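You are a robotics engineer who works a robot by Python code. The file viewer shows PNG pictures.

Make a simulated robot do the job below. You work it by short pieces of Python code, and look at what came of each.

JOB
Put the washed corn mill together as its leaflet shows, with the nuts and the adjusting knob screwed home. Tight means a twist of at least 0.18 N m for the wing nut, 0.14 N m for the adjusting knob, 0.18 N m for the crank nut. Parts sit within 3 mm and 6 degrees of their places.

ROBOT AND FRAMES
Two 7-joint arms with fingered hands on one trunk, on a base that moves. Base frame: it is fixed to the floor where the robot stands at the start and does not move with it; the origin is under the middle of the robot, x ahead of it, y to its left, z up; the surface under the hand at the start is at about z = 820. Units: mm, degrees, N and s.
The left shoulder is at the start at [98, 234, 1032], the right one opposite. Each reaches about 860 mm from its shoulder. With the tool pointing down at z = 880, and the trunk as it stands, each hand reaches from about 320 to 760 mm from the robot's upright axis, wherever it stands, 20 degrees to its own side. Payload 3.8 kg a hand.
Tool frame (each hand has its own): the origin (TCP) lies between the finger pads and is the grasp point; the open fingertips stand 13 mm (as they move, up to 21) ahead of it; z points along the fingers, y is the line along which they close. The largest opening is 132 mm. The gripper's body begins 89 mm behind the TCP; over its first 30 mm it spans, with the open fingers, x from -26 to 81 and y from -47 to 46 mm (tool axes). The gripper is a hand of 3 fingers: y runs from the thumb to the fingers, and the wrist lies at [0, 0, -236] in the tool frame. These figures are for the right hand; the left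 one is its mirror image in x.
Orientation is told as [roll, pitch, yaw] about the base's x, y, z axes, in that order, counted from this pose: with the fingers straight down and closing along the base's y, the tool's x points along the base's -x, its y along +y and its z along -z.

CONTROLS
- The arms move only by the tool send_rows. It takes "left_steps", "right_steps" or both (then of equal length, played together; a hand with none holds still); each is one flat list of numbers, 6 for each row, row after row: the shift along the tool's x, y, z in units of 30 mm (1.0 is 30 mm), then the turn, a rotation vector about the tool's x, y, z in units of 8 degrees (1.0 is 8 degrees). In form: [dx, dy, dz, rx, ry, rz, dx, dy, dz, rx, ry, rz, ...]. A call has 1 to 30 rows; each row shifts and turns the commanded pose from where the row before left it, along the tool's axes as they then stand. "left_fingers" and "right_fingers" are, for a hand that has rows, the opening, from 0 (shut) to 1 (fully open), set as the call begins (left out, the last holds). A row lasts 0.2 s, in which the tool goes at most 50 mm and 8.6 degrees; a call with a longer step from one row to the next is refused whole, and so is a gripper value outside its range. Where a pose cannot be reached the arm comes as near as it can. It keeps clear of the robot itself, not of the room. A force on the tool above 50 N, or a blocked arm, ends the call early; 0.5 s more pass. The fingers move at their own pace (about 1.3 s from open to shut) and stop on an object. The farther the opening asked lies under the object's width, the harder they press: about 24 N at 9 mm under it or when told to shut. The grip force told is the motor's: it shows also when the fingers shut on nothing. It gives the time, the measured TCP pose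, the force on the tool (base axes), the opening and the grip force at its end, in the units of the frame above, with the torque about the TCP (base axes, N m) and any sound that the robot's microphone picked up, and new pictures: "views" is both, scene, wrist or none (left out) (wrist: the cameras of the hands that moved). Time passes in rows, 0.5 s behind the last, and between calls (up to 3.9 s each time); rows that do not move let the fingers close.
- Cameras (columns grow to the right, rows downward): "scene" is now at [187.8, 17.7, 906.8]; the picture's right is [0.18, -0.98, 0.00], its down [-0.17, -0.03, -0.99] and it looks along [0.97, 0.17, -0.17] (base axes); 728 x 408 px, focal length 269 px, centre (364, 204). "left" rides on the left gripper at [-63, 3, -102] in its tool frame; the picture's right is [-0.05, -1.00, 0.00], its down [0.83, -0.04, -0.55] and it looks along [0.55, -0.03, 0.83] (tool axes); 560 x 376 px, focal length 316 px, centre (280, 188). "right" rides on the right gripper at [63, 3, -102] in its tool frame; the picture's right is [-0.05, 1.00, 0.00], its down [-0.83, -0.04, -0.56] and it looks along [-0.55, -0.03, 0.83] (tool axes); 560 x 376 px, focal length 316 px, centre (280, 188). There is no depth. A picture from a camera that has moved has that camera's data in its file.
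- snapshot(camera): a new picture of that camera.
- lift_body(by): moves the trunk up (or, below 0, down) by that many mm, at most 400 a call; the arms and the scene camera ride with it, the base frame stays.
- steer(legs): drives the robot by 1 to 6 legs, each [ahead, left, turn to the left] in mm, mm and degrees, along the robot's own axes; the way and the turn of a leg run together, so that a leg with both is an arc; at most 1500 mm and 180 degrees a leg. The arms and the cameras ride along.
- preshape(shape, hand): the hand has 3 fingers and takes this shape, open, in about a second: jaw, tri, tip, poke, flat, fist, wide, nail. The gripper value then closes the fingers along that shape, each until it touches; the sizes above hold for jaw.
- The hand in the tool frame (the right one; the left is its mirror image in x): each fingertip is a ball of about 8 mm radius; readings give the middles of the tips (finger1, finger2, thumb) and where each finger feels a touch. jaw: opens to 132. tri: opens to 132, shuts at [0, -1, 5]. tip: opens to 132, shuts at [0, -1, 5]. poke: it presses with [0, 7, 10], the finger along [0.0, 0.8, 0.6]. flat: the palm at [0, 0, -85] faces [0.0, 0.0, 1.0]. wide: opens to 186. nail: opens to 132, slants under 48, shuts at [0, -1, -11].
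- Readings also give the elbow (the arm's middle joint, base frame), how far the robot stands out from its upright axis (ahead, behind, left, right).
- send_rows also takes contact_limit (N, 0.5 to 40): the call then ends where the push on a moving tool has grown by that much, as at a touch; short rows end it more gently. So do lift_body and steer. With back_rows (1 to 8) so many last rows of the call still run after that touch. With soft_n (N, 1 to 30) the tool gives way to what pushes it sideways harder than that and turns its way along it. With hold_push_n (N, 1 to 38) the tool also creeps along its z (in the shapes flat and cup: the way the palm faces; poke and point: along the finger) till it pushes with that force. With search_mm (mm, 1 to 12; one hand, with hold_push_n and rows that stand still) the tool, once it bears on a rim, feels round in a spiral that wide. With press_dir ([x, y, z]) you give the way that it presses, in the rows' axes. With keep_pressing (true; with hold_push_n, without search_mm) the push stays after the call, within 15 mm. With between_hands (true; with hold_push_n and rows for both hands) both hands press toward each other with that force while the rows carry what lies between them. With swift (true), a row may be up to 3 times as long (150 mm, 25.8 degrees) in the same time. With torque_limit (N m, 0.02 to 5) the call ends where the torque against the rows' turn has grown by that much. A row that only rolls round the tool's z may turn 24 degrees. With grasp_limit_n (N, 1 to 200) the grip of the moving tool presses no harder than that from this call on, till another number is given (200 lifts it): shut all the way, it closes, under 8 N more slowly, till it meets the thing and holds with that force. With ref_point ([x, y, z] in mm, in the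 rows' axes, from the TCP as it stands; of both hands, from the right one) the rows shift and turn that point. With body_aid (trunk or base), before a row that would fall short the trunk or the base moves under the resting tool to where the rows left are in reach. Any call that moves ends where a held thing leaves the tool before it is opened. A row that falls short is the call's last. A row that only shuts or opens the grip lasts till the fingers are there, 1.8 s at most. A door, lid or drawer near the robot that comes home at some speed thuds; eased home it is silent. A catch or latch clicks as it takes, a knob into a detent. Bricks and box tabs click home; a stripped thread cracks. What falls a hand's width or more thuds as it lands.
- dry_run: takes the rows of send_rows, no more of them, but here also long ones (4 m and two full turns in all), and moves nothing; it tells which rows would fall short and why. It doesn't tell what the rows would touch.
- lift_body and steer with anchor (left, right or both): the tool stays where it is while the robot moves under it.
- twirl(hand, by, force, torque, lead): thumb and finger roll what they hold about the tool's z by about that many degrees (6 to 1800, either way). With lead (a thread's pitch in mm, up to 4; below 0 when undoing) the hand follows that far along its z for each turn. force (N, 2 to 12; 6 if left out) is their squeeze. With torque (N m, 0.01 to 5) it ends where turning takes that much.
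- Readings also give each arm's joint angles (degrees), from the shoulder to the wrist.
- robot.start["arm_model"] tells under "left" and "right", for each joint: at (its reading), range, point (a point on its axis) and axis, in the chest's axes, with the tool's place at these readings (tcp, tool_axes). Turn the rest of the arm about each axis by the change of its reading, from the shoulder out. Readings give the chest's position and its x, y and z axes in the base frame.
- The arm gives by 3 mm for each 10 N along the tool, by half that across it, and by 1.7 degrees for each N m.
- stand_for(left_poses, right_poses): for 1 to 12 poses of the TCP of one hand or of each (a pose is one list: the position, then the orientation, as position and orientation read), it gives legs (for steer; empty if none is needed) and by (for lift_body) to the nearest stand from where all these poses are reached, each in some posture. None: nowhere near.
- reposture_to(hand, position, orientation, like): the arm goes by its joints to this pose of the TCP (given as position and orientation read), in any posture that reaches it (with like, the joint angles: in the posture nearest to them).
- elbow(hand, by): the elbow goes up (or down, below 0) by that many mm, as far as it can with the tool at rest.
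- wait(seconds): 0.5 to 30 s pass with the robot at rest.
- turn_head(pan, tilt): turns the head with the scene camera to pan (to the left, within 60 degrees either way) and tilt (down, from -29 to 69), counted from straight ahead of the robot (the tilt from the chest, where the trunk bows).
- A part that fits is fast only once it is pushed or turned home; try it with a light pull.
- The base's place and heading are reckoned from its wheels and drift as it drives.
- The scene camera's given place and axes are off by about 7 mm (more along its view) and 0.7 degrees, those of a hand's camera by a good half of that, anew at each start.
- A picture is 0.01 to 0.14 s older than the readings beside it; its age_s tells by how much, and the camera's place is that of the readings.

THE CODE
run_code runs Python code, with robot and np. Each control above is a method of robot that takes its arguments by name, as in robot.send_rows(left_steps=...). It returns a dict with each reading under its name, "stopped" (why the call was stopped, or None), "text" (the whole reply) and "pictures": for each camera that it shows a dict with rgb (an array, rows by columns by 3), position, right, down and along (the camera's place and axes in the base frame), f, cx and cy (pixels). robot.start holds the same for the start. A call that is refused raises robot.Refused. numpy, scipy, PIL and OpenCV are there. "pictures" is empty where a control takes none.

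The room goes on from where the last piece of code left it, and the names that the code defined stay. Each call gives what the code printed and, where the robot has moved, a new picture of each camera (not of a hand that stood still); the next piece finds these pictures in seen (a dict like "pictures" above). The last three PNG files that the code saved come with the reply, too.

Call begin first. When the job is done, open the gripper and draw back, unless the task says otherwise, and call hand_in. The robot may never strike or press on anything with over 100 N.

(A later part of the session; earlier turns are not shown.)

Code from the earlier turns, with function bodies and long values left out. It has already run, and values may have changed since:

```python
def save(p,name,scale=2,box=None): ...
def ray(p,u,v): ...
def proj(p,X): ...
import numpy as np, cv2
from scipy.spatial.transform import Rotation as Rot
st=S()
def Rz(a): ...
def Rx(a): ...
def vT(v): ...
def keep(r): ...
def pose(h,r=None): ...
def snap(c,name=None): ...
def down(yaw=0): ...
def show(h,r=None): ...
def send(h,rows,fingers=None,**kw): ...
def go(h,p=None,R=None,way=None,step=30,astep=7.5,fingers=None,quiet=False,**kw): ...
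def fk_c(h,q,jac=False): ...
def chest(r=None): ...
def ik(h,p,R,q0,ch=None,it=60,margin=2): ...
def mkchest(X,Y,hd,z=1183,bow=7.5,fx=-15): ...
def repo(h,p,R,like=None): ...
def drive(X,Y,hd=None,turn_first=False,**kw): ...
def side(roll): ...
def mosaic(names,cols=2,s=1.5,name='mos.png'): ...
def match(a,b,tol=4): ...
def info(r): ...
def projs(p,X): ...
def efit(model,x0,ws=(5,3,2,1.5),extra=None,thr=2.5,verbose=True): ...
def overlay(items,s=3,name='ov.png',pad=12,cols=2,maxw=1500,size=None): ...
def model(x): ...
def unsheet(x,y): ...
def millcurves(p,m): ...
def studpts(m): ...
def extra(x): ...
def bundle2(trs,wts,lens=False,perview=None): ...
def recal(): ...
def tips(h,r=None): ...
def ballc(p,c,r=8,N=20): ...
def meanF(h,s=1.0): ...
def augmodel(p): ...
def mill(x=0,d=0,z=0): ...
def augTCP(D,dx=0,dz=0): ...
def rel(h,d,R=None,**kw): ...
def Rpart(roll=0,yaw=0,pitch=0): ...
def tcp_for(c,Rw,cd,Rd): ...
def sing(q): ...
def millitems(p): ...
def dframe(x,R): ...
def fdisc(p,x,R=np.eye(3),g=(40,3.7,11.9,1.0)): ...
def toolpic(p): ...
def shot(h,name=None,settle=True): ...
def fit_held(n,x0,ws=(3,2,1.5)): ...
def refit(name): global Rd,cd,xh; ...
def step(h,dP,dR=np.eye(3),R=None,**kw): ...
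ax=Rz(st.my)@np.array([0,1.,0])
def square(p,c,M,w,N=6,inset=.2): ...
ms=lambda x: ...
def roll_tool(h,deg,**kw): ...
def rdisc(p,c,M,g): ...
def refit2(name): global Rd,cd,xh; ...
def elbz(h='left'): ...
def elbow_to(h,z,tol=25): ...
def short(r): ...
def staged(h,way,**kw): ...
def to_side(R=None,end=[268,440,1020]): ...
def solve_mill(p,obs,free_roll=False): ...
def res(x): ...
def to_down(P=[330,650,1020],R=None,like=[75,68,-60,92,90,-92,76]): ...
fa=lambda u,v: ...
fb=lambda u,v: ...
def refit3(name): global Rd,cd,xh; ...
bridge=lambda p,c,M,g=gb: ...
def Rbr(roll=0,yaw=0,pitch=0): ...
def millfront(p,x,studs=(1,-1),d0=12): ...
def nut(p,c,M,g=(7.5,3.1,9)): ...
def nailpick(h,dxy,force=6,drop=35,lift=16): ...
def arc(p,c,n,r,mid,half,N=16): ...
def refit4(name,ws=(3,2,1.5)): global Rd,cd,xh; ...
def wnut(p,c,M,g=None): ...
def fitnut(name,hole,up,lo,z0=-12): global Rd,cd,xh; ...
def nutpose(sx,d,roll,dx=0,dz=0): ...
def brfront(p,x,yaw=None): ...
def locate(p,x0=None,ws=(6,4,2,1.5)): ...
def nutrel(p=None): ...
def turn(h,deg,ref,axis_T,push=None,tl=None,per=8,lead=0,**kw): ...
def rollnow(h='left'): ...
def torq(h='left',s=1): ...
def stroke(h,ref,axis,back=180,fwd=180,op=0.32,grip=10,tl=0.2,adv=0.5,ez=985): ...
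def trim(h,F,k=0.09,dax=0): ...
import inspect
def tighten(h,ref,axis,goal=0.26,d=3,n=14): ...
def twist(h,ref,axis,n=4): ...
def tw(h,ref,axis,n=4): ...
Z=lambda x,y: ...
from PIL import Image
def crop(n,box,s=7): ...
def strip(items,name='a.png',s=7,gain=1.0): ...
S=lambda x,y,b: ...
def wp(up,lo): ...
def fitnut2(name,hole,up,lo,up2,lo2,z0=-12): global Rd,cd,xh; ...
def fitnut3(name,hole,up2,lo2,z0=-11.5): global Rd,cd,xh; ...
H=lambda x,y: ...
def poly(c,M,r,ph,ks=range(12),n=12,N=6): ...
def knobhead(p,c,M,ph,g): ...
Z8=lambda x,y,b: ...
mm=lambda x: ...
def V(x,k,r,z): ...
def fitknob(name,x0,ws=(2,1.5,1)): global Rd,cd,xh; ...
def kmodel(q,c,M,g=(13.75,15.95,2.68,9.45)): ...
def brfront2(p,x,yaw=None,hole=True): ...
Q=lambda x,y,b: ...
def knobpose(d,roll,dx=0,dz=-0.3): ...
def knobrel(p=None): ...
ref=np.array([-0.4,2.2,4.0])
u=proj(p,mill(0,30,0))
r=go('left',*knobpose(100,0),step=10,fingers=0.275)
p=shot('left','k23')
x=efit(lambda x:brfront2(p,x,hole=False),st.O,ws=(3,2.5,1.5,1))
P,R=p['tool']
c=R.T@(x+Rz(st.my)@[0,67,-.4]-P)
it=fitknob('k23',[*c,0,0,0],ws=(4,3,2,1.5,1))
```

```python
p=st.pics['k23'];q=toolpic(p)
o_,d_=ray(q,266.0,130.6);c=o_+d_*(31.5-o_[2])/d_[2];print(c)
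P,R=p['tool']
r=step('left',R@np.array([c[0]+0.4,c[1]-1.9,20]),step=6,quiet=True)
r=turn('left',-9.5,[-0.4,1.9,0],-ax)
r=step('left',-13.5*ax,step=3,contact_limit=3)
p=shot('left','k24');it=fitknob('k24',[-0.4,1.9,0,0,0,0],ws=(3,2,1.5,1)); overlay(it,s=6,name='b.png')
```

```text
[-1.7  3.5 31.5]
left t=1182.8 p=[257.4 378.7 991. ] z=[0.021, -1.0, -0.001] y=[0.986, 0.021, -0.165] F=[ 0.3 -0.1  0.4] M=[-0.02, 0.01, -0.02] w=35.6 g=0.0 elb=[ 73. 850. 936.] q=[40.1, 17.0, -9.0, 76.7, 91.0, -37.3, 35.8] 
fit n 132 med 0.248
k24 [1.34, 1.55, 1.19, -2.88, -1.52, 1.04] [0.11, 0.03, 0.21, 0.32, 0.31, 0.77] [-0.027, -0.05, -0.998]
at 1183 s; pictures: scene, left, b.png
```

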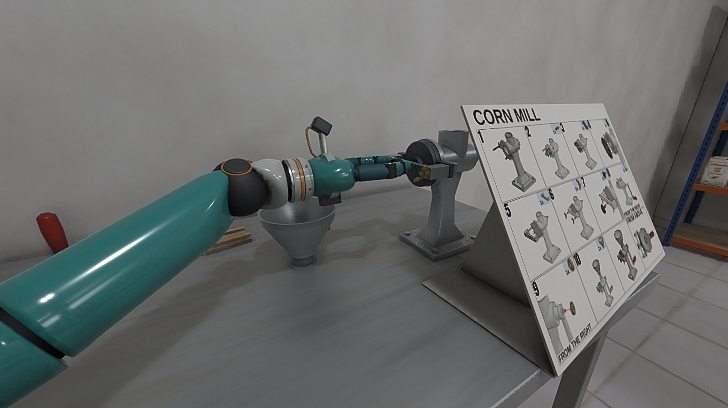

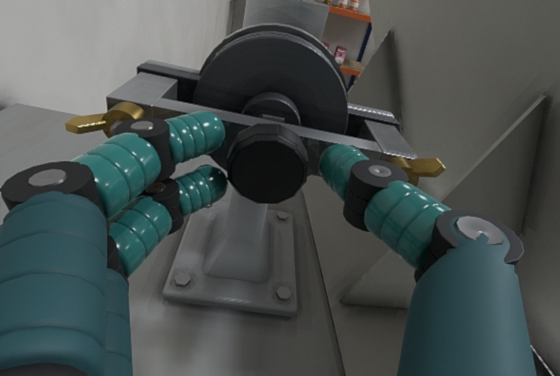

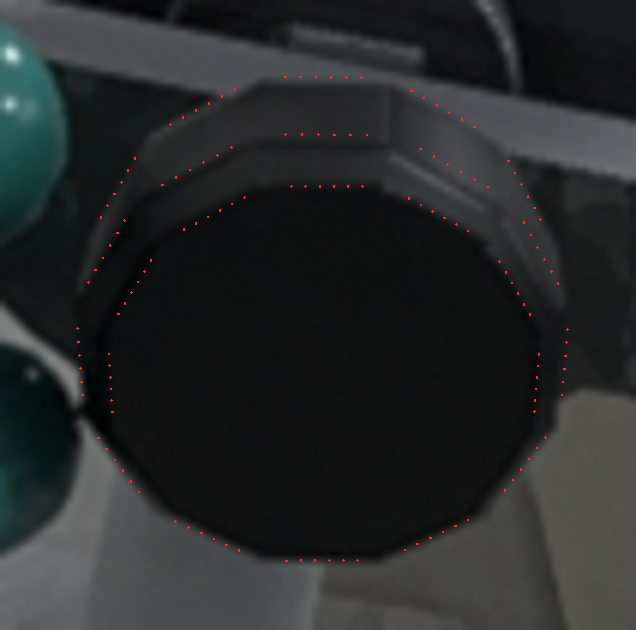

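```python
P,R=pose('left'); r=step('left',R@np.array([1.3,-0.3,0.8]),step=1,quiet=True)
r=send('left',[[0]*6]*3,fingers=0,grasp_limit_n=22); print(r['left_fingertips'], r.get('left_touch'))
ref=np.array([0,1.9,4.0]);print(tw('left',ref,-ax,2))
L=[]
def logturn(d,n,goal=None,tag='kt'):
    for i in range(n):
        r=turn('left',d,ref,-ax,lead=1.25); t=tw('left',ref,-ax,2); nm=f'{tag}{len(L)}';shot('left',nm,settle=False);L.append((nm,rollnow(),t[0]))
        print(nm,round(rollnow(),1),f'{t[0]:.3f}',t[2],[l for l in r['text'].split('\n') if 'ound' in l])
        if goal and t[0]>goal: break
logturn(2,5,0.2)
logturn(-3,10)
strip([(n,(235,115,300,160)) for n,_,_ in L[::2]],'b.png',gain=2.5,s=3)
```

```text
[[-11.9, 19.8, 5.7], [12.1, 20.1, 5.2], [0.3, -19.2, 3.9]] [[-9.3, 15.3, 4.4], [8.3, 15.1, 4.6], [0.1, -12.2, 3.8]]
(-0.0012843401005747882, '0.004 -0.007', array([-0.2, -1.3,  0.1]))
kt0 -7.8 0.160 [-1.8 -1.6  0.5] []
kt1 -6.1 0.255 [-0.8 -0.8 -0.4] []
kt2 -8.5 0.043 [-0.8 -2.4  0. ] []
kt3 -11.2 -0.148 [-0.7 -1.4  0.4] []
kt4 -14.1 -0.233 [-1.  -2.2 -0.1] []
kt5 -17.2 -0.231 [-1.5 -1.9  1.9] []
kt6 -20.2 -0.223 [-0.7 -2.5  2.6] []
kt7 -23.2 -0.208 [-0.9 -2.   2.6] []
kt8 -26.0 -0.155 [-1.1 -3.   0.4] []
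kt9 -29.2 -0.133 [-1.  -2.5 -0.1] []
kt10 -32.6 -0.089 [-1.2 -1.1 -0.3] []
kt11 -35.6 -0.035 [ 0.1 -0.3 -0.1] []
at 1204 s; pictures: scene, left, b.png
```

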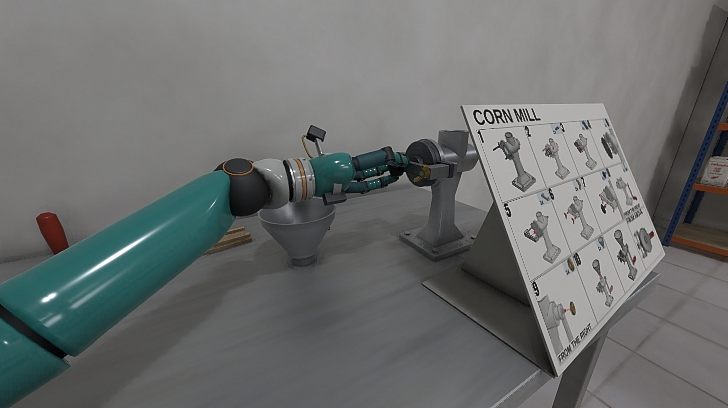

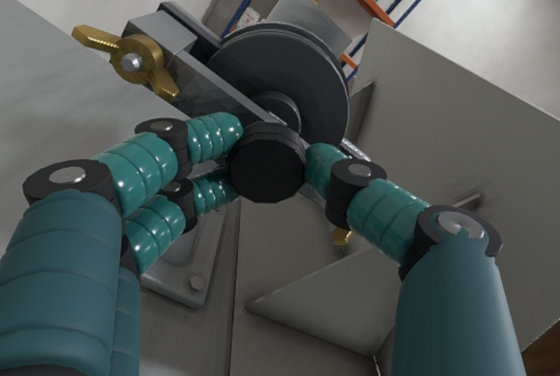

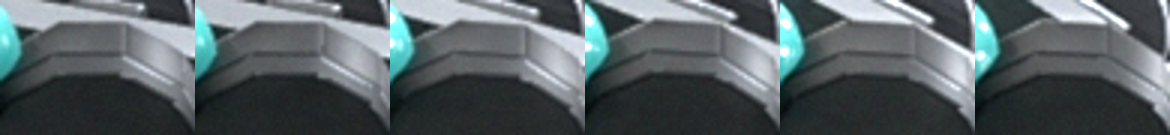

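```python
logturn(5,4,0.26)
logturn(2.5,8,0.275)
r=turn('left',-3.5,ref,-ax); print(tw('left',ref,-ax,2))
```

```text
kt12 -30.9 0.088 [-0.9 -0.2  0.4] []
kt13 -26.1 0.128 [-0.1  0.3  0.3] []
kt14 -21.4 0.149 [-0.2  0.2  0.1] []
kt15 -16.1 0.209 [-0.  -0.3  0.2] []
kt16 -13.5 0.227 [ 0.6 -0.7  0.1] []
kt17 -11.1 0.254 [-0.4 -0.5  0.4] []
kt18 -8.7 0.248 [-0.3  0.6  0.2] []
kt19 -6.3 0.284 [-0.5  0.2  0.5] []
(0.01017749406785251, '0.028 -0.008', array([ 0.5, -0.1,  0.4]))
at 1218 s; pictures: scene, left
```

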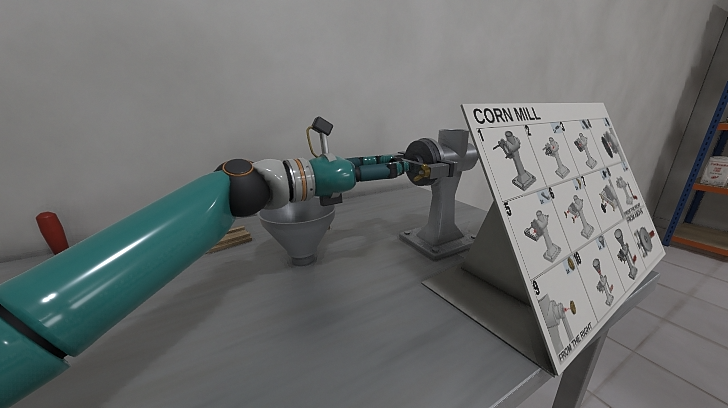

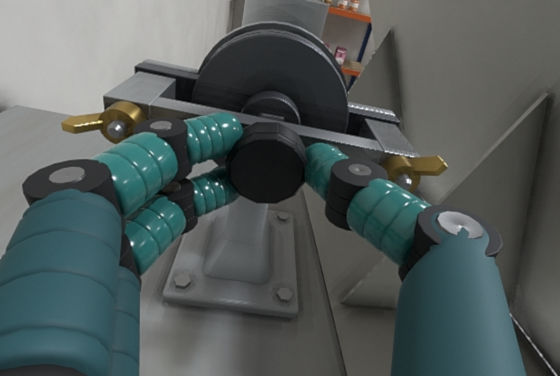

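```python
r=send('left',[[0]*6],fingers=0.275)
r=step('left',40*ax,step=10,quiet=True)
r=to_down(P=[200,760,1060])
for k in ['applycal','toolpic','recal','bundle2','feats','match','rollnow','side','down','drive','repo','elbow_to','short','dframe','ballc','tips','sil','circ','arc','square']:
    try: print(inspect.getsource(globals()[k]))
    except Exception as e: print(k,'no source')
print(st.cal, st.mount)
```

```text
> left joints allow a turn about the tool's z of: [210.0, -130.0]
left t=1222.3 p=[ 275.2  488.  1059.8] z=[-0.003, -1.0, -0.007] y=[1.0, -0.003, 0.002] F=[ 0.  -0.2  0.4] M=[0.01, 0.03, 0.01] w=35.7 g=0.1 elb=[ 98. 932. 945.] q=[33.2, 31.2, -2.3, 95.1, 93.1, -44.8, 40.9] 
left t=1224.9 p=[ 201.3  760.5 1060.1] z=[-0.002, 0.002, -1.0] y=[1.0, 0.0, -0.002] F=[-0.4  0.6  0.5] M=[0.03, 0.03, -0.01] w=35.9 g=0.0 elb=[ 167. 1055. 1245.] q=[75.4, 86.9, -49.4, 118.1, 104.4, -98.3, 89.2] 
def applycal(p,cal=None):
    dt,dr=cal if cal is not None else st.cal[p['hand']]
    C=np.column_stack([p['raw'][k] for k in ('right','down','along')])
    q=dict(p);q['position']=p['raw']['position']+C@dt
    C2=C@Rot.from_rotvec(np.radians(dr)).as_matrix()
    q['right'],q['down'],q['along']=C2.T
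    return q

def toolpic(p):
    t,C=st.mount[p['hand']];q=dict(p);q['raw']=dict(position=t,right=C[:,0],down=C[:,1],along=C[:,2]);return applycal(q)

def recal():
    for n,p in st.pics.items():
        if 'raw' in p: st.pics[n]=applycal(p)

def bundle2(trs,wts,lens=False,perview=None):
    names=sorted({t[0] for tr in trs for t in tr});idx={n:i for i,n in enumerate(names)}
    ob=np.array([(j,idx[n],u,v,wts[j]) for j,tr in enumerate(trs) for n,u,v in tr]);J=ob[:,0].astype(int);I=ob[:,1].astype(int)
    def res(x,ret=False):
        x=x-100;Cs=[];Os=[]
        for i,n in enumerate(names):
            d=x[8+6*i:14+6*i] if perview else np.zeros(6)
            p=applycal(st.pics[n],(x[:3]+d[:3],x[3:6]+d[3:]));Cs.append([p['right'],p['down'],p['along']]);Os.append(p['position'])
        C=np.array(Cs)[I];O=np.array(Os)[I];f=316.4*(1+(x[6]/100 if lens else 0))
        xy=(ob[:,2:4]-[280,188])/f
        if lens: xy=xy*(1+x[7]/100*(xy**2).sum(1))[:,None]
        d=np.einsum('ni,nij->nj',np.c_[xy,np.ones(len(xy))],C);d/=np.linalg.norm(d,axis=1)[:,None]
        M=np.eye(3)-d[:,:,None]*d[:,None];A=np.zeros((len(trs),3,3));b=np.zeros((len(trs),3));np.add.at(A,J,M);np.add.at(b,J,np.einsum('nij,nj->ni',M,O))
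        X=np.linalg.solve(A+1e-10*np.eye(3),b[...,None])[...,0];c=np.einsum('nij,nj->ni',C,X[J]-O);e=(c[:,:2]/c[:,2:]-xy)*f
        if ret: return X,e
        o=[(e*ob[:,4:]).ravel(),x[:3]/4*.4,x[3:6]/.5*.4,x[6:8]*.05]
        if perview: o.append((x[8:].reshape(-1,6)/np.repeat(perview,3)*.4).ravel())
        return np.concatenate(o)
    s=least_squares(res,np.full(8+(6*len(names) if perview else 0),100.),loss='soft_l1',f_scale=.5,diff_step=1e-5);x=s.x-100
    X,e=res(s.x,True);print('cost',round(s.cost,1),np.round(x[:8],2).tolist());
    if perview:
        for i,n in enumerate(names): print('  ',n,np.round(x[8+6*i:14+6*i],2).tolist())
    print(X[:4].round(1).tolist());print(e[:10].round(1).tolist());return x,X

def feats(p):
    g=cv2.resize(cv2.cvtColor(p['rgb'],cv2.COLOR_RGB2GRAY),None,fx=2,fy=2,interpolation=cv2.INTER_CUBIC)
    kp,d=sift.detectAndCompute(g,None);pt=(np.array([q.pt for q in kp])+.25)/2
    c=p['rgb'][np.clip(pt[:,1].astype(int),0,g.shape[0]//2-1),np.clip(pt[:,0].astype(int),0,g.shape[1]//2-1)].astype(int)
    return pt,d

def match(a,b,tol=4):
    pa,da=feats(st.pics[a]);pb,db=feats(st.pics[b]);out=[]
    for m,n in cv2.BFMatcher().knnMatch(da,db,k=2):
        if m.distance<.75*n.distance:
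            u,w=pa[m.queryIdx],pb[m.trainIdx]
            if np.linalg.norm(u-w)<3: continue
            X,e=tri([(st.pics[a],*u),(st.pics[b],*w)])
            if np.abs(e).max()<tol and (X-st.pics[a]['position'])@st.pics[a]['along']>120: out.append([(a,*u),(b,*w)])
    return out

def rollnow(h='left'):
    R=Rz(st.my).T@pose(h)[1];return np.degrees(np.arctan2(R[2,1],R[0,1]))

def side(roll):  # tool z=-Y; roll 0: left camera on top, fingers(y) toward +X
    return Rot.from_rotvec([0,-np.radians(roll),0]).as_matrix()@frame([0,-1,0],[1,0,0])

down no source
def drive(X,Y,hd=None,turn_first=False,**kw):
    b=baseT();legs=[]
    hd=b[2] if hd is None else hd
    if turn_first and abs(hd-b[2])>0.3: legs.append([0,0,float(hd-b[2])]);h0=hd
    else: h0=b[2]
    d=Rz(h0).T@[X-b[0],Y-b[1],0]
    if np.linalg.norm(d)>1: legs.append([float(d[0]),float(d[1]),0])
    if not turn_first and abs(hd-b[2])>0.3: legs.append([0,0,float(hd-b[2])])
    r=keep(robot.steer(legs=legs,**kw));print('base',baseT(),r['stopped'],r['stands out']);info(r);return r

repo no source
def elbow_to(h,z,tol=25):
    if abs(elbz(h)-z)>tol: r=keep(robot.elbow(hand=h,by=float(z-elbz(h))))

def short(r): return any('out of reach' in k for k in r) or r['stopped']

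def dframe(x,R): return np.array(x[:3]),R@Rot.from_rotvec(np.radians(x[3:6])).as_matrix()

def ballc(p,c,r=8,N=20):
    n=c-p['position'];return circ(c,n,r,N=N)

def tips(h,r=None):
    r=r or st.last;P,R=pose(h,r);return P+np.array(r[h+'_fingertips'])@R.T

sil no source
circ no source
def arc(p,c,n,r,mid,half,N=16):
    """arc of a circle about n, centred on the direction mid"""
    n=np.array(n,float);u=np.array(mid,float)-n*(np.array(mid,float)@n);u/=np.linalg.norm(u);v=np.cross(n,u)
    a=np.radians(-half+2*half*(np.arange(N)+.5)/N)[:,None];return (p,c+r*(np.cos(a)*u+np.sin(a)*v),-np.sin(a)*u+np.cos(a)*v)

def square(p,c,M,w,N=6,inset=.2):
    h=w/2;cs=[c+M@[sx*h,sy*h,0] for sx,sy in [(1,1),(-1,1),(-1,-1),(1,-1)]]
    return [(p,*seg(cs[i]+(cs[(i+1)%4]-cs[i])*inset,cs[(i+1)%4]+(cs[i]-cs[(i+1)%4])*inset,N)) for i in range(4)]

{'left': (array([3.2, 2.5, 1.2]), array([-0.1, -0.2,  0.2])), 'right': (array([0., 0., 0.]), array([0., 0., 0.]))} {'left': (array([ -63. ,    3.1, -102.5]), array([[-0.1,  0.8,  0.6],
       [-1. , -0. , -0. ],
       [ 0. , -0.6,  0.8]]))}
at 1225 s; pictures: scene, left
```

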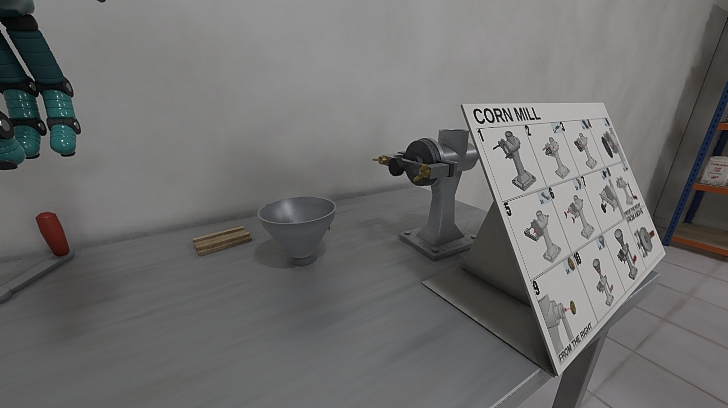

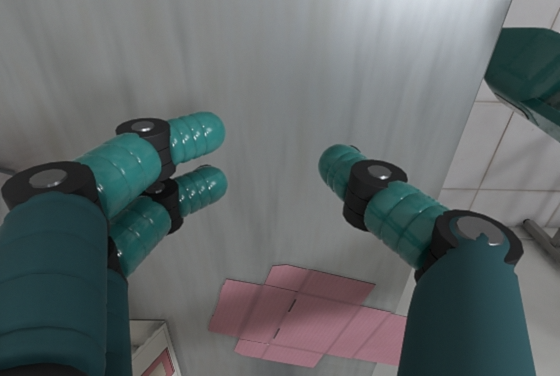

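```python
r=drive(-310,600,38); show('left'); show('right')
r=drive(-310,60,38); show('right')
r=keep(robot.turn_head(pan=-15,tilt=20))
ps=snap('scene'); save(ps,'a.png',2)
```

```text
base [-309.8  597.7   38.3] None [436.0, 280.0, 593.0, 619.0]
left t=1229.8 p=[-209.5 1074.6 1060.1] z=[-0.0, -0.002, -1.0] y=[0.245, 0.969, -0.002] F=[ 0.7  0.3 -0.1] M=[0.02, 0.0, 0.02] w=35.9 g=0.0 elb=[-502. 1117. 1246.] q=[75.3, 86.8, -49.3, 118.1, 104.4, -98.2, 89.0] 
right t=1229.8 p=[ 208.6  569.2 1269.9] z=[0.283, 0.612, -0.739] y=[-0.941, 0.326, -0.091] F=[0.3 1.1 0.5] M=[-0.01, -0.01, -0.01] w=45.7 g=0.0 elb=[  51.  185. 1288.] q=[-18.4, 105.7, 65.7, 110.6, -63.9, 76.9, 90.8] 
base [-304.8   60.    38.8] None [436.0, 280.0, 592.0, 620.0]
right t=1233.9 p=[ 210.9   33.3 1269.6] z=[0.271, 0.617, -0.739] y=[-0.947, 0.31, -0.088] F=[0.2 0.1 0.1] M=[0.0, 0.01, 0.01] w=45.7 g=0.1 elb=[  58. -349. 1286.] q=[-18.4, 105.7, 65.7, 110.6, -63.9, 76.9, 90.7]
at 1235 s; pictures: scene, right, left, a.png
```

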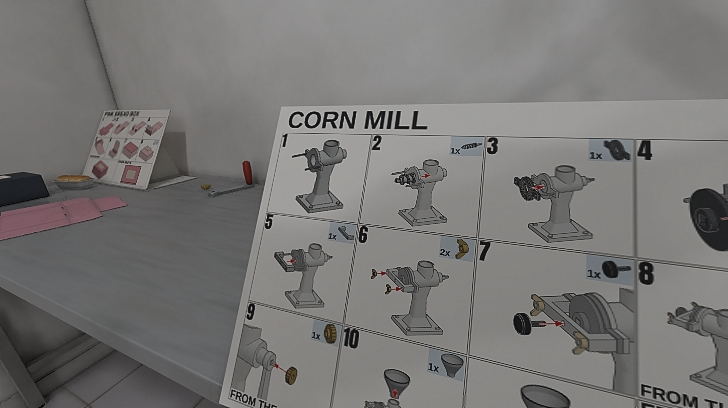

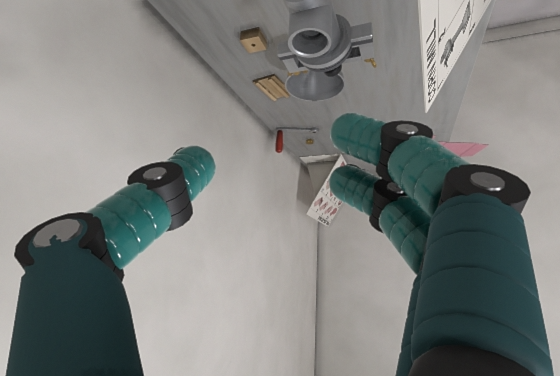

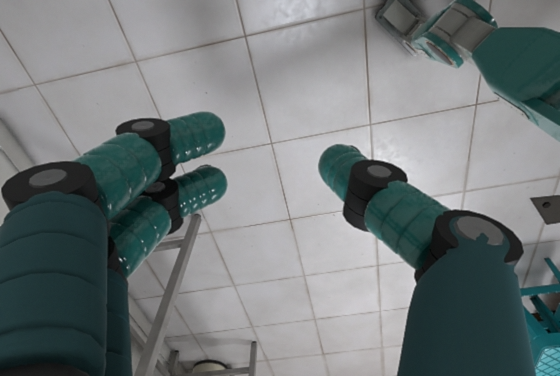

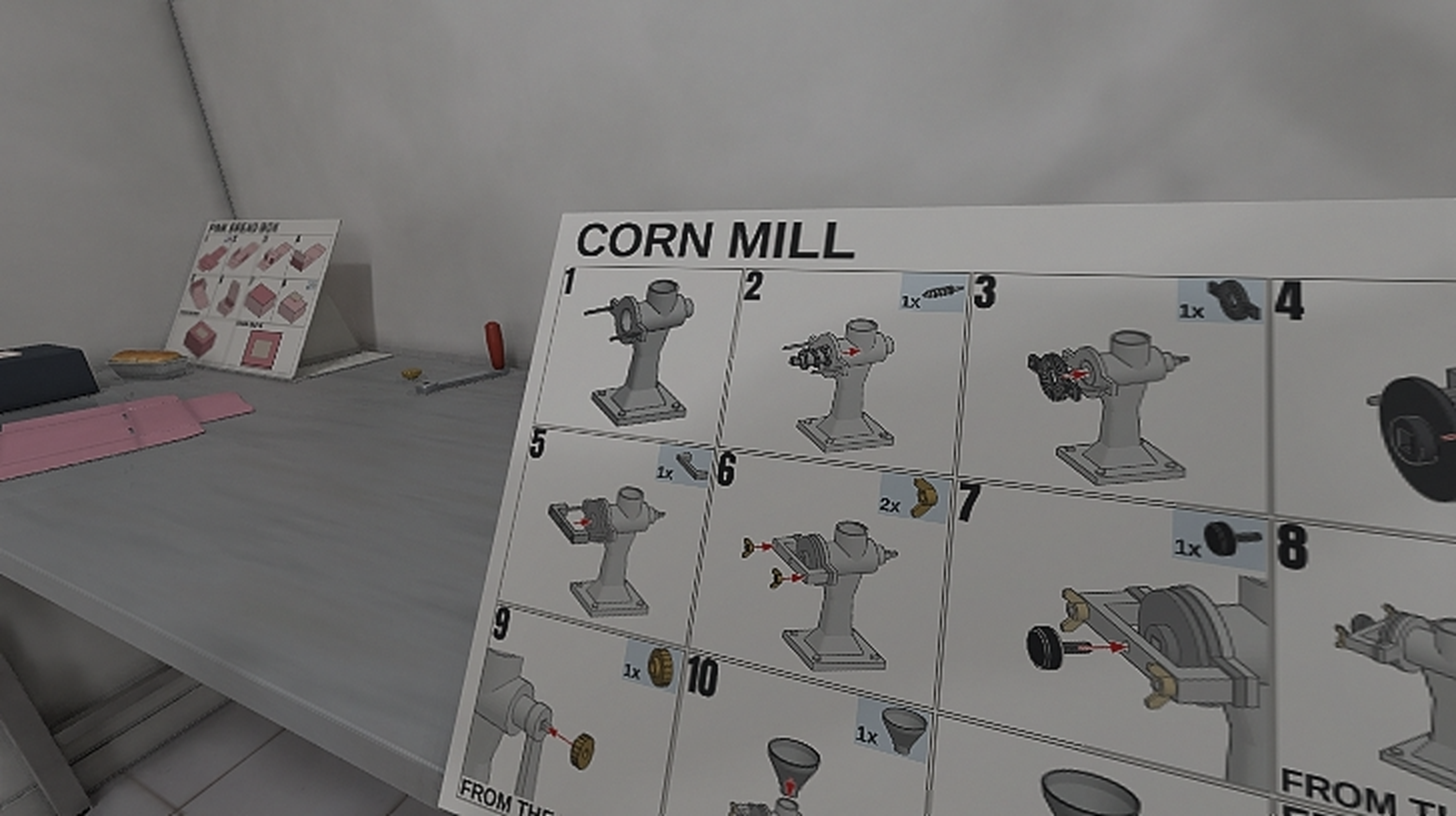

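```python
print(robot.start['arm_model']['right']['range'])
Cn=np.column_stack([[-0.05,1,0],[-0.83,-0.04,-0.56],[-0.55,-0.03,0.83]]);u_,s_,v_=np.linalg.svd(Cn);Cn=u_@v_;tn=np.array([63,3,-102.])
def campose(c,t,roll=0,up=[0,0,1]):
    a=np.array(t,float)-c;a/=np.linalg.norm(a);rt=np.cross(a,up);rt/=np.linalg.norm(rt);dn=np.cross(a,rt)
    C=Rot.from_rotvec(a*np.radians(roll)).as_matrix()@np.column_stack([rt,dn,a]);R=C@Cn.T;return np.array(c)-R@tn,R
ch=mkchest(-520,330,0)
tg=np.array([40,150,930.])
views=[]
for c,ro in [([-170,150,1150],0),([-170,50,1130],25),([-170,260,1130],-25),([-190,150,1080],0),([-170,60,1120],180+0),([-170,150,1130],-90),([-170,150,1130],90)]:
    P,R=campose(np.array(c,float),tg,ro)
    sols=[]
    for q7 in (-120,-60,0,60,120):
        q,e=ik('right',P,R,[-60,70,60,100,-90,80,q7],ch)
        if e<1: sols.append(np.round(q).tolist())
    print(c,ro,P.round(),R[:,2].round(2).tolist(),sols[:1])
for yaw in (0,90,180):
    q,e=ik('right',[-100,150,1030],down(yaw),[-60,70,60,100,-90,80,0],ch);print(yaw,q.round(),e)
```

```text
[[-66.0, 170.0], [-23.0, 147.0], [-147.0, 147.0], [2.0, 144.0], [-164.0, 164.0], [-115.0, 115.0], [-172.0, 172.0]]
[-170, 150, 1150] 0 [ -84.  150. 1066.] [0.98, -0.0, -0.22] []
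[-170, 50, 1130] 25 [ -85.   88. 1055.] [0.97, 0.2, -0.16] []
[-170, 260, 1130] -25 [ -86.  218. 1056.] [0.96, -0.24, -0.15] [[2.0, -21.0, -35.0, 136.0, -60.0, -61.0, 86.0]]
[-190, 150, 1080] 0 [ -87.  150. 1018.] [1.0, -0.0, 0.01] [[0.0, 21.0, -27.0, 142.0, -40.0, -51.0, 133.0]]
[-170, 60, 1120] 180 [ -88.   96. 1040.] [0.26, 0.11, -0.96] [[-50.0, 138.0, 62.0, 114.0, -73.0, 57.0, 117.0]]
[-170, 150, 1130] -90 [ -83.  154. 1048.] [0.6, 0.56, -0.57] [[-62.0, 125.0, 60.0, 131.0, -129.0, 14.0, -101.0]]
[-170, 150, 1130] 90 [ -83.  146. 1047.] [0.6, -0.56, -0.57] []
0 [-64. 145.  80. 108. -69.  71. 146.] 26.627342344627706
90 [-64. 145.  80. 108. -69.  71.  56.] 26.619826282752246
180 [-64. 145.  80. 108. -69.  71. -34.] 26.696399713637994
at 1235 s; pictures: none, as the robot has not moved
```

```python
import itertools
ql=np.array([75,68,-60,92,90,-92,76.])
o=fk_c('left',ql);print(o)
Mi=np.diag([1,-1,1.])
best=[]
for sg in itertools.product([1,-1],repeat=7):
  for off in (0,180):
    q=ql*np.array(sg);q[6]=(q[6]+off+180)%360-180;o2=fk_c('right',q)
    e=np.linalg.norm(o2[0]-Mi@o[0])+100*np.linalg.norm(o2[1]-Mi@o[1]@np.diag([-1,1,1.]));best.append((round(e,1),sg,off))
print(sorted(best)[:3])
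print(robot.start['arm_model']['right']['at'],robot.start['arm_model']['left']['at'])
```

```text
(array([ 532.6,  305.8, -151.3]), array([[-0.6,  0.8,  0.1],
       [ 0.8,  0.6, -0. ],
       [-0.1,  0.1, -1. ]]), array([[ 20. , 173.9,   0. ],
       [ 39.7, 238.4,  14.4],
       [ 98.8, 314.7,  21.5],
       [259.5, 474.6,  41.9],
       [350.3, 436.2,  56.7],
       [503.3, 306.4,  83.2],
       [510.2, 306.3,  28.7]]))
[(np.float64(0.2), (1, 1, 1, 1, 1, 1, 1), 0), (np.float64(0.3), (1, 1, 1, 1, -1, -1, 1), 180), (np.float64(68.6), (1, 1, 1, 1, 1, 1, -1), 180)]
[151.93, -22.95, 91.97, 101.32, 71.1, 115.16, 37.76] [122.57, 62.45, -50.18, 104.42, -70.52, 115.16, -13.58]
at 1235 s; pictures: none, as the robot has not moved
```

```python
r=drive(-560,380,0)
ch=chest()
P=np.array([-130,60,1080.]);R=down(45)
q,e=ik('right',P,R,[60,70,-50,110,90,-90,60]);print(q.round(),e)
try:
    r=repo('right',P,R,q); show('right')
except Exception as ex_: print('refused',ex_)
for c,ro in [([-170,150,1150],0),([-170,50,1130],25),([-170,260,1130],-25),([-170,150,1130],180),([-170,60,1120],150),([-170,260,1120],-150),([-170,150,1130],-90),([-170,150,1130],90),([-170,150,1130],-130),([-170,150,1130],130)]:
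    P,R=campose(np.array(c,float),tg,ro)
    sols=[]
    for q7 in (0,60,120,-60,-120):
        q,e=ik('right',P,R,[50,60,-50,110,90,-70,q7])
        if e<1: sols.append(np.round(q).tolist())
    print(c,ro,P.round(),R[:,2].round(2).tolist(),sols[:1])
```

```text
base [-567.5  374.1    1.6] None [436.0, 280.0, 593.0, 620.0]
[  73.   77.  -41.  103.   98. -109.  -89.] 0.010695178212161484
right t=1246.2 p=[-130.1   58.7 1080.1] z=[0.001, 0.001, -1.0] y=[-0.71, 0.705, 0.0] F=[ 0.1 -0.3  0.8] M=[-0.04, -0.02, -0.01] w=45.8 g=0.0 elb=[-343. -117. 1211.] q=[71.9, 75.8, -38.7, 103.0, 96.9, -109.7, -89.0] 
right t=1246.2 p=[-130.1   58.7 1080.1] z=[0.001, 0.001, -1.0] y=[-0.71, 0.705, 0.0] F=[ 0.1 -0.3  0.8] M=[-0.04, -0.02, -0.01] w=45.8 g=0.0 elb=[-343. -117. 1211.] q=[71.9, 75.8, -38.7, 103.0, 96.9, -109.7, -89.0] 
[-170, 150, 1150] 0 [ -84.  150. 1066.] [0.98, -0.0, -0.22] []
[-170, 50, 1130] 25 [ -85.   88. 1055.] [0.97, 0.2, -0.16] [[16.0, 92.0, -30.0, 140.0, 162.0, 45.0, 28.0]]
[-170, 260, 1130] -25 [ -86.  218. 1056.] [0.96, -0.24, -0.15] [[14.0, -8.0, -22.0, 135.0, -46.0, -70.0, 89.0]]
[-170, 150, 1130] 180 [ -86.  150. 1044.] [0.22, 0.0, -0.98] [[78.0, 68.0, -50.0, 110.0, 85.0, -97.0, -34.0]]
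[-170, 60, 1120] 150 [ -87.   94. 1040.] [0.41, -0.12, -0.9] [[74.0, 78.0, -52.0, 121.0, 73.0, -91.0, -78.0]]
[-170, 260, 1120] -150 [ -88.  220. 1042.] [0.44, 0.09, -0.89] [[76.0, 64.0, -50.0, 122.0, 72.0, -90.0, 30.0]]
[-170, 150, 1130] -90 [ -83.  154. 1048.] [0.6, 0.56, -0.57] [[34.0, 88.0, -25.0, 125.0, 84.0, -35.0, 32.0]]
[-170, 150, 1130] 90 [ -83.  146. 1047.] [0.6, -0.56, -0.57] [[106.0, 56.0, -97.0, 125.0, 57.0, -107.0, -77.0]]
[-170, 150, 1130] -130 [ -85.  153. 1046.] [0.36, 0.43, -0.83] [[56.0, 80.0, -34.0, 115.0, 94.0, -67.0, -5.0]]
[-170, 150, 1130] 130 [ -85.  147. 1045.] [0.35, -0.42, -0.83] [[90.0, 59.0, -68.0, 115.0, 69.0, -110.0, -61.0]]
at 1246 s; pictures: scene, right, left
```

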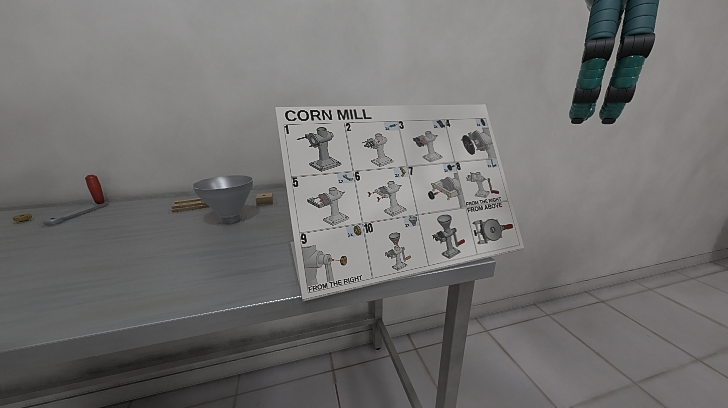

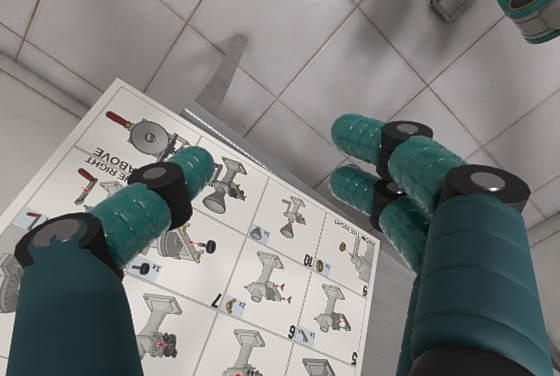

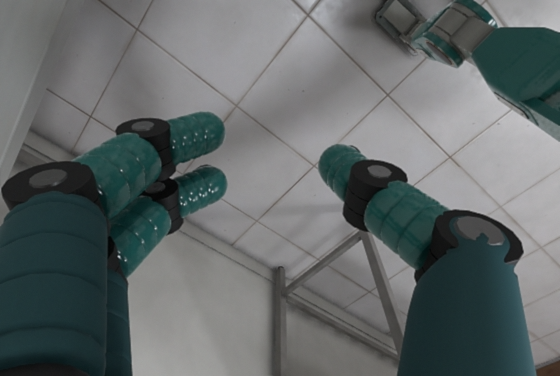

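```python
vs=[([-170,60,1120],155),([-170,150,1130],180),([-100,150,1070],-170),([-170,260,1120],-150),([-150,150,1130],-125),([-150,100,1110],-90),([-130,30,1090],-65),([-110,10,1060],-100)]
ms_=[]
for i,(c,ro) in enumerate(vs):
    P,R=campose(np.array(c,float),tg,ro)
    clr=(P-[ -20,0,820])@np.array([-0.875,0,0.484])
    r=go('right',P,R,step=25,astep=7,fingers=1,quiet=True)
    print(i,'clear',round(clr),short(r),np.round(st.last['right_joint angles']))
    keep(robot.wait(seconds=0.5))
    p=snap('right');Pp,Rp=pose('right');p['hand']='right';p['tool']=(Pp,Rp);st.pics[f'rc{i}']=p
    ms_.append((Rp.T@(p['position']-Pp),Rp.T@np.column_stack([p[k] for k in('right','down','along')])))
print(np.array([m_[0] for m_ in ms_]).round(1))
mosaic([f'rc{i}' for i in range(8)],cols=3,s=1)
```

```text
0 clear 165 None [ 70.  76. -46. 119.  75. -93. -77.]
1 clear 166 None [  74.   65.  -44.  109.   82. -101.  -34.]
2 clear 77 None [ 69.  58. -46.  92.  77. -91. -39.]
3 clear 167 None [ 70.  58. -40. 122.  68. -97.  28.]
4 clear 150 None [ 50.  70. -23. 110.  90. -76.  -3.]
5 clear 141 None [ 27.  70.  -7. 108. 102. -57.  -8.]
6 clear 125 None [ 25.  59.  -0.  88. 122. -68. -27.]
7 clear 102 None [ 44.  56.  -9.  68. 113. -91. -64.]
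[[  63.2    4.2 -102.2]
 [  63.1    3.7 -101.7]
 [  64.9    5.4 -101.3]
 [  64.3    3.3 -101.6]
 [  64.5    3.9 -100.4]
 [  64.6    5.  -101.2]
 [  62.9    4.8 -100.1]
 [  63.3    3.9 -101. ]]
at 1262 s; pictures: scene, right, mos.png
```

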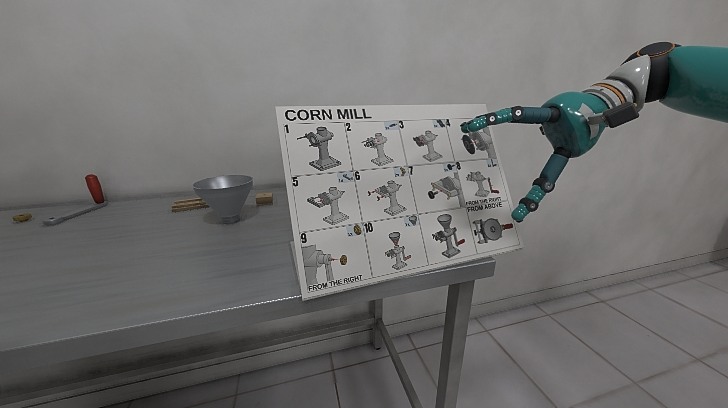

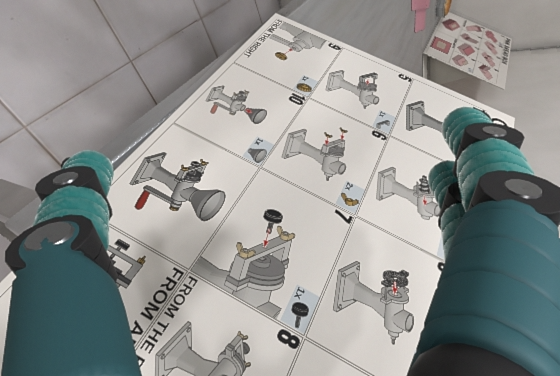

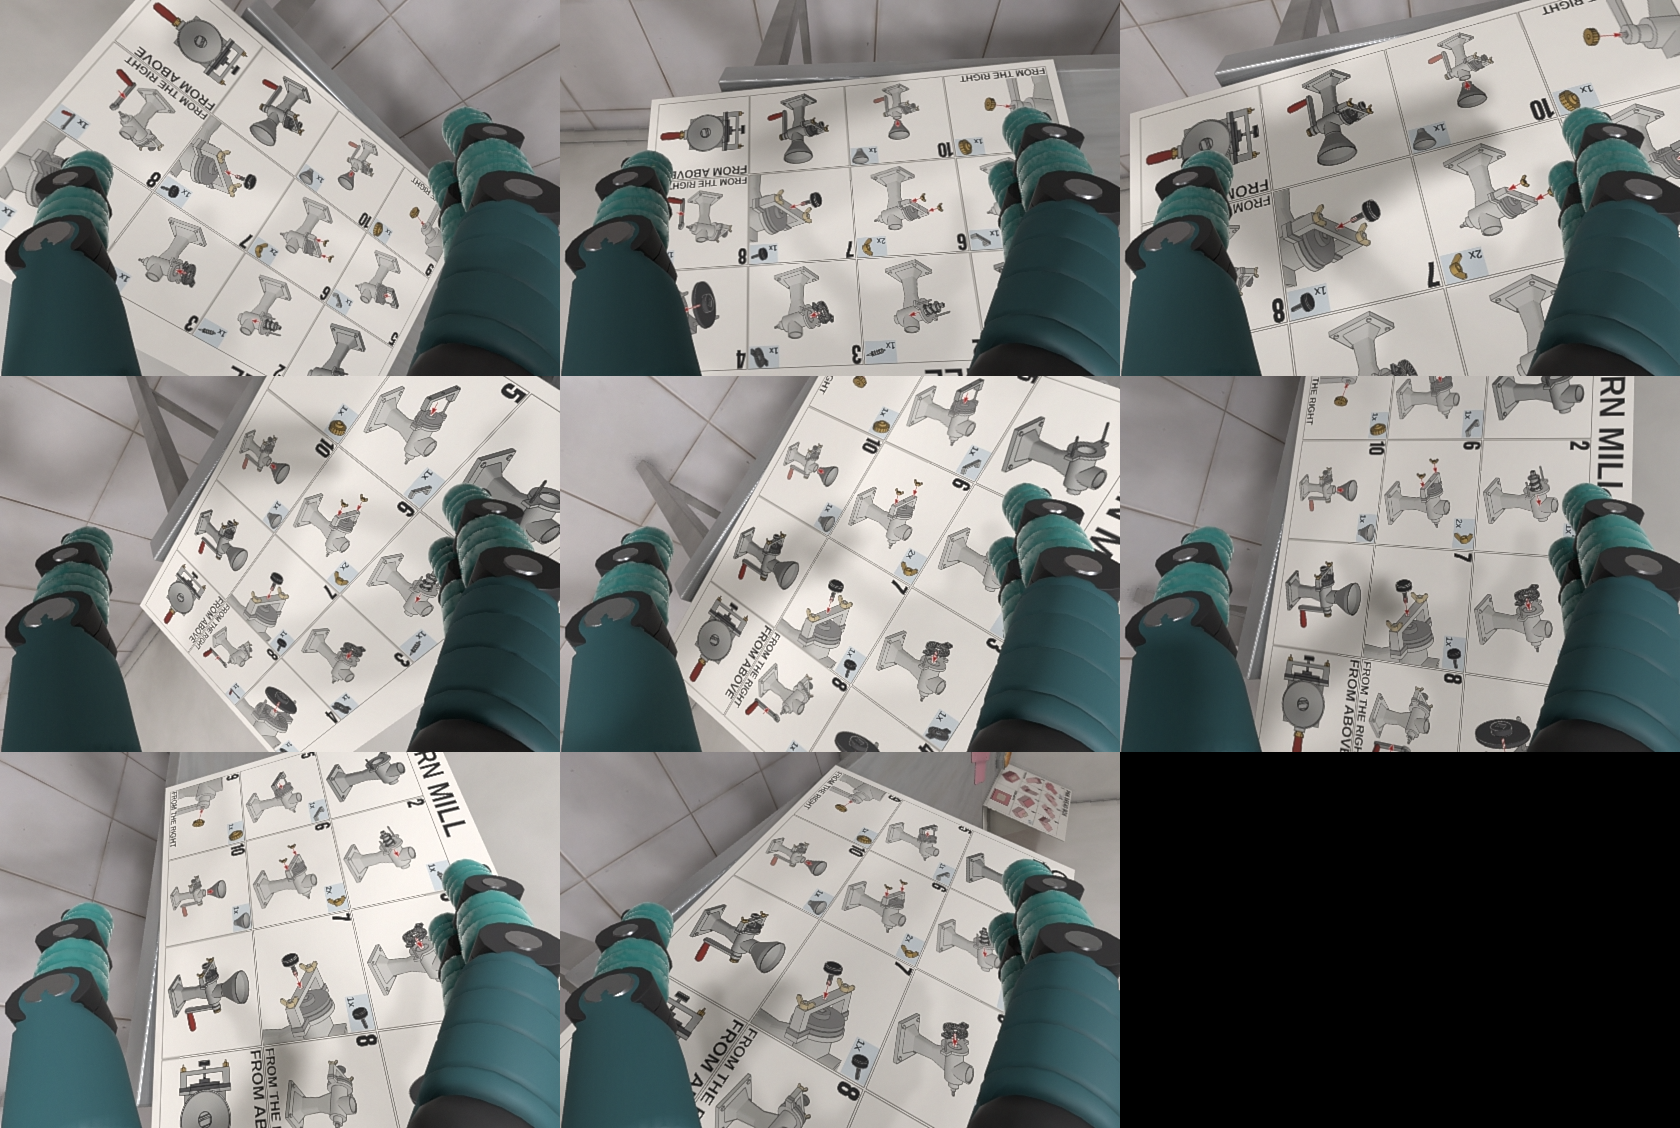

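```python
t=np.mean([m_[0] for m_ in ms_],0);C=np.mean([m_[1] for m_ in ms_],0);u_,s_,v_=np.linalg.svd(C);C=u_@v_;st.mount['right']=(t,C);print(t,C.round(3).tolist())
for i in range(8):
    p=st.pics[f'rc{i}'];P,R=p['tool'];P=(P+p['position']-R@t)/2;p['position']=P+R@t;p['tool']=(P,R);p['raw']={k:p[k].copy() for k in ('position','right','down','along')}
trs=[]
rng=np.random.default_rng(0)
for i in range(8):
    for j in range(i+1,8):
        m_=match(f'rc{i}',f'rc{j}',tol=8)
        if len(m_)>12:
            A=np.float32([a[0][1:] for a in m_]);B=np.float32([a[1][1:] for a in m_]);Hh,k=cv2.findHomography(A,B,cv2.RANSAC,1.0)
            m_=[a for a,kk in zip(m_,k.ravel()) if kk];n0=len(m_)
            m_=[m_[k] for k in rng.permutation(len(m_))[:25]];trs+=m_;print((i,j,n0),end=' ')
print(len(trs))
x,X=bundle2(trs,np.ones(len(trs)),perview=(0.7,0.15))
x2,X2=bundle2(trs,np.ones(len(trs)),lens=True,perview=(0.7,0.15))
```

```text
[  63.9    4.3 -101.2] [[-0.052, -0.83, -0.555], [0.999, -0.043, -0.029], [-0.0, -0.555, 0.832]]
(0, 1, 530) (0, 2, 235) (0, 3, 299) (0, 4, 672) (0, 5, 608) (0, 6, 531) (0, 7, 421) (1, 2, 241) (1, 3, 388) (1, 4, 594) (1, 5, 518) (1, 6, 279) (1, 7, 206) (2, 3, 168) (2, 4, 284) (2, 5, 276) (2, 6, 268) (2, 7, 238) (3, 4, 394) (3, 5, 216) (3, 6, 107) (3, 7, 100) (4, 5, 562) (4, 6, 285) (4, 7, 237) (5, 6, 437) (5, 7, 296) (6, 7, 540) 700
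cost 11.9 [1.66, 2.75, -4.2, -0.16, 0.45, -0.13, 0.0, 0.0]
   rc0 [0.21, 0.16, 0.61, -0.02, 0.09, -0.02]
   rc1 [-0.26, -0.23, 0.13, -0.0, -0.17, -0.01]
   rc2 [-0.14, -0.02, -0.08, -0.03, 0.03, -0.01]
   rc3 [0.35, -0.06, -0.17, 0.0, 0.02, -0.02]
   rc4 [0.48, 0.59, -0.03, -0.05, 0.09, -0.05]
   rc5 [0.11, -0.06, 0.27, 0.02, 0.05, 0.11]
   rc6 [-0.46, -0.11, -0.45, 0.0, -0.05, 0.02]
   rc7 [-0.23, -0.11, -0.33, 0.07, -0.05, -0.03]
[[60.5, 215.2, 956.7], [99.3, 217.8, 1025.8], [111.8, 123.6, 1029.4], [109.3, 136.0, 1026.7]]
[[-0.0, 0.0], [-0.0, -0.0], [0.0, -0.0], [-0.0, 0.0], [0.0, -0.0], [0.0, 0.0], [0.0, -0.0], [0.0, 0.0], [-0.2, 0.3], [0.0, -0.3]]
cost 11.9 [1.69, 2.79, -4.35, -0.15, 0.45, -0.14, -0.04, -0.45]
   rc0 [0.21, 0.18, 0.61, -0.02, 0.08, -0.02]
   rc1 [-0.27, -0.23, 0.12, -0.01, -0.16, -0.01]
   rc2 [-0.11, -0.04, -0.08, -0.03, 0.03, -0.01]
   rc3 [0.34, -0.04, -0.16, 0.02, 0.03, -0.02]
   rc4 [0.48, 0.58, -0.03, -0.05, 0.1, -0.05]
   rc5 [0.12, -0.07, 0.28, 0.02, 0.05, 0.11]
   rc6 [-0.44, -0.11, -0.44, -0.01, -0.06, 0.03]
   rc7 [-0.26, -0.1, -0.34, 0.06, -0.06, -0.03]
[[60.7, 215.4, 956.6], [99.5, 217.9, 1025.8], [112.0, 123.7, 1029.4], [109.5, 136.0, 1026.7]]
[[-0.0, 0.0], [-0.0, -0.0], [0.0, -0.0], [-0.0, 0.0], [0.0, -0.0], [0.0, 0.0], [0.0, -0.0], [0.0, 0.0], [-0.2, 0.3], [0.0, -0.3]]
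at 1262 s; pictures: none, as the robot has not moved
```

```python
st.cal['right']=(x[:3].copy(),x[3:6].copy()); recal()
X_=X[np.abs((X-[-20,0,820])@[-0.875,0,0.484])<40];c0=X_.mean(0);nrm=np.linalg.svd(X_-c0)[2][2];nrm*=np.sign(nrm[2]);print(c0,nrm.round(3).tolist())
U=np.cross([0,0,1],nrm);U/=np.linalg.norm(U);V=np.cross(nrm,U);print(U,V)
st.card=(c0,nrm)
def cardrect(p,u0,u1,v0,v1,s=5):
    uu,vv=np.meshgrid(np.arange(u0,u1,1/s),np.arange(v1,v0,-1/s));Xp=c0+uu[...,None]*U+vv[...,None]*V
    px=projs(p,Xp.reshape(-1,3)).reshape(*uu.shape,2).astype(np.float32);return cv2.remap(p['rgb'],px[...,0],px[...,1],cv2.INTER_CUBIC)
t1=c0+U*150+V*-60
P,R=campose(t1+nrm*185+[0,-20,0],t1,-100);print(P,(P-c0)@nrm)
r=go('right',P,R,step=20,astep=7,quiet=True);print(short(r));p=shot('right','rc8')
Image.fromarray(cardrect(p,20,240,-170,40,5)).save('a.png')
r=go('right',P+nrm*30-U*190-V*30,R,step=25,astep=7,quiet=True);print(short(r));p=shot('right','rc9')
Image.fromarray(cardrect(p,-220,130,-170,-30,4)).save('b.png')
r=send('right',[[0]*6]*5,fingers=0.3);p=shot('right','rc10');q=toolpic(p)
overlay([(q,*ballc(q,np.array(c_))) for c_ in st.last['right_fingertips']],s=4,name='c.png')
```

```text
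[ 52.9 134.7 930.8] [-0.86, -0.089, 0.502]
[ 0.1 -1.   0. ] [0.5 0.1 0.9]
[-20.4 -26.7 912.1] 68.0471179931216
None
None
at 1270 s; pictures: scene, right, a.png, b.png, c.png
```

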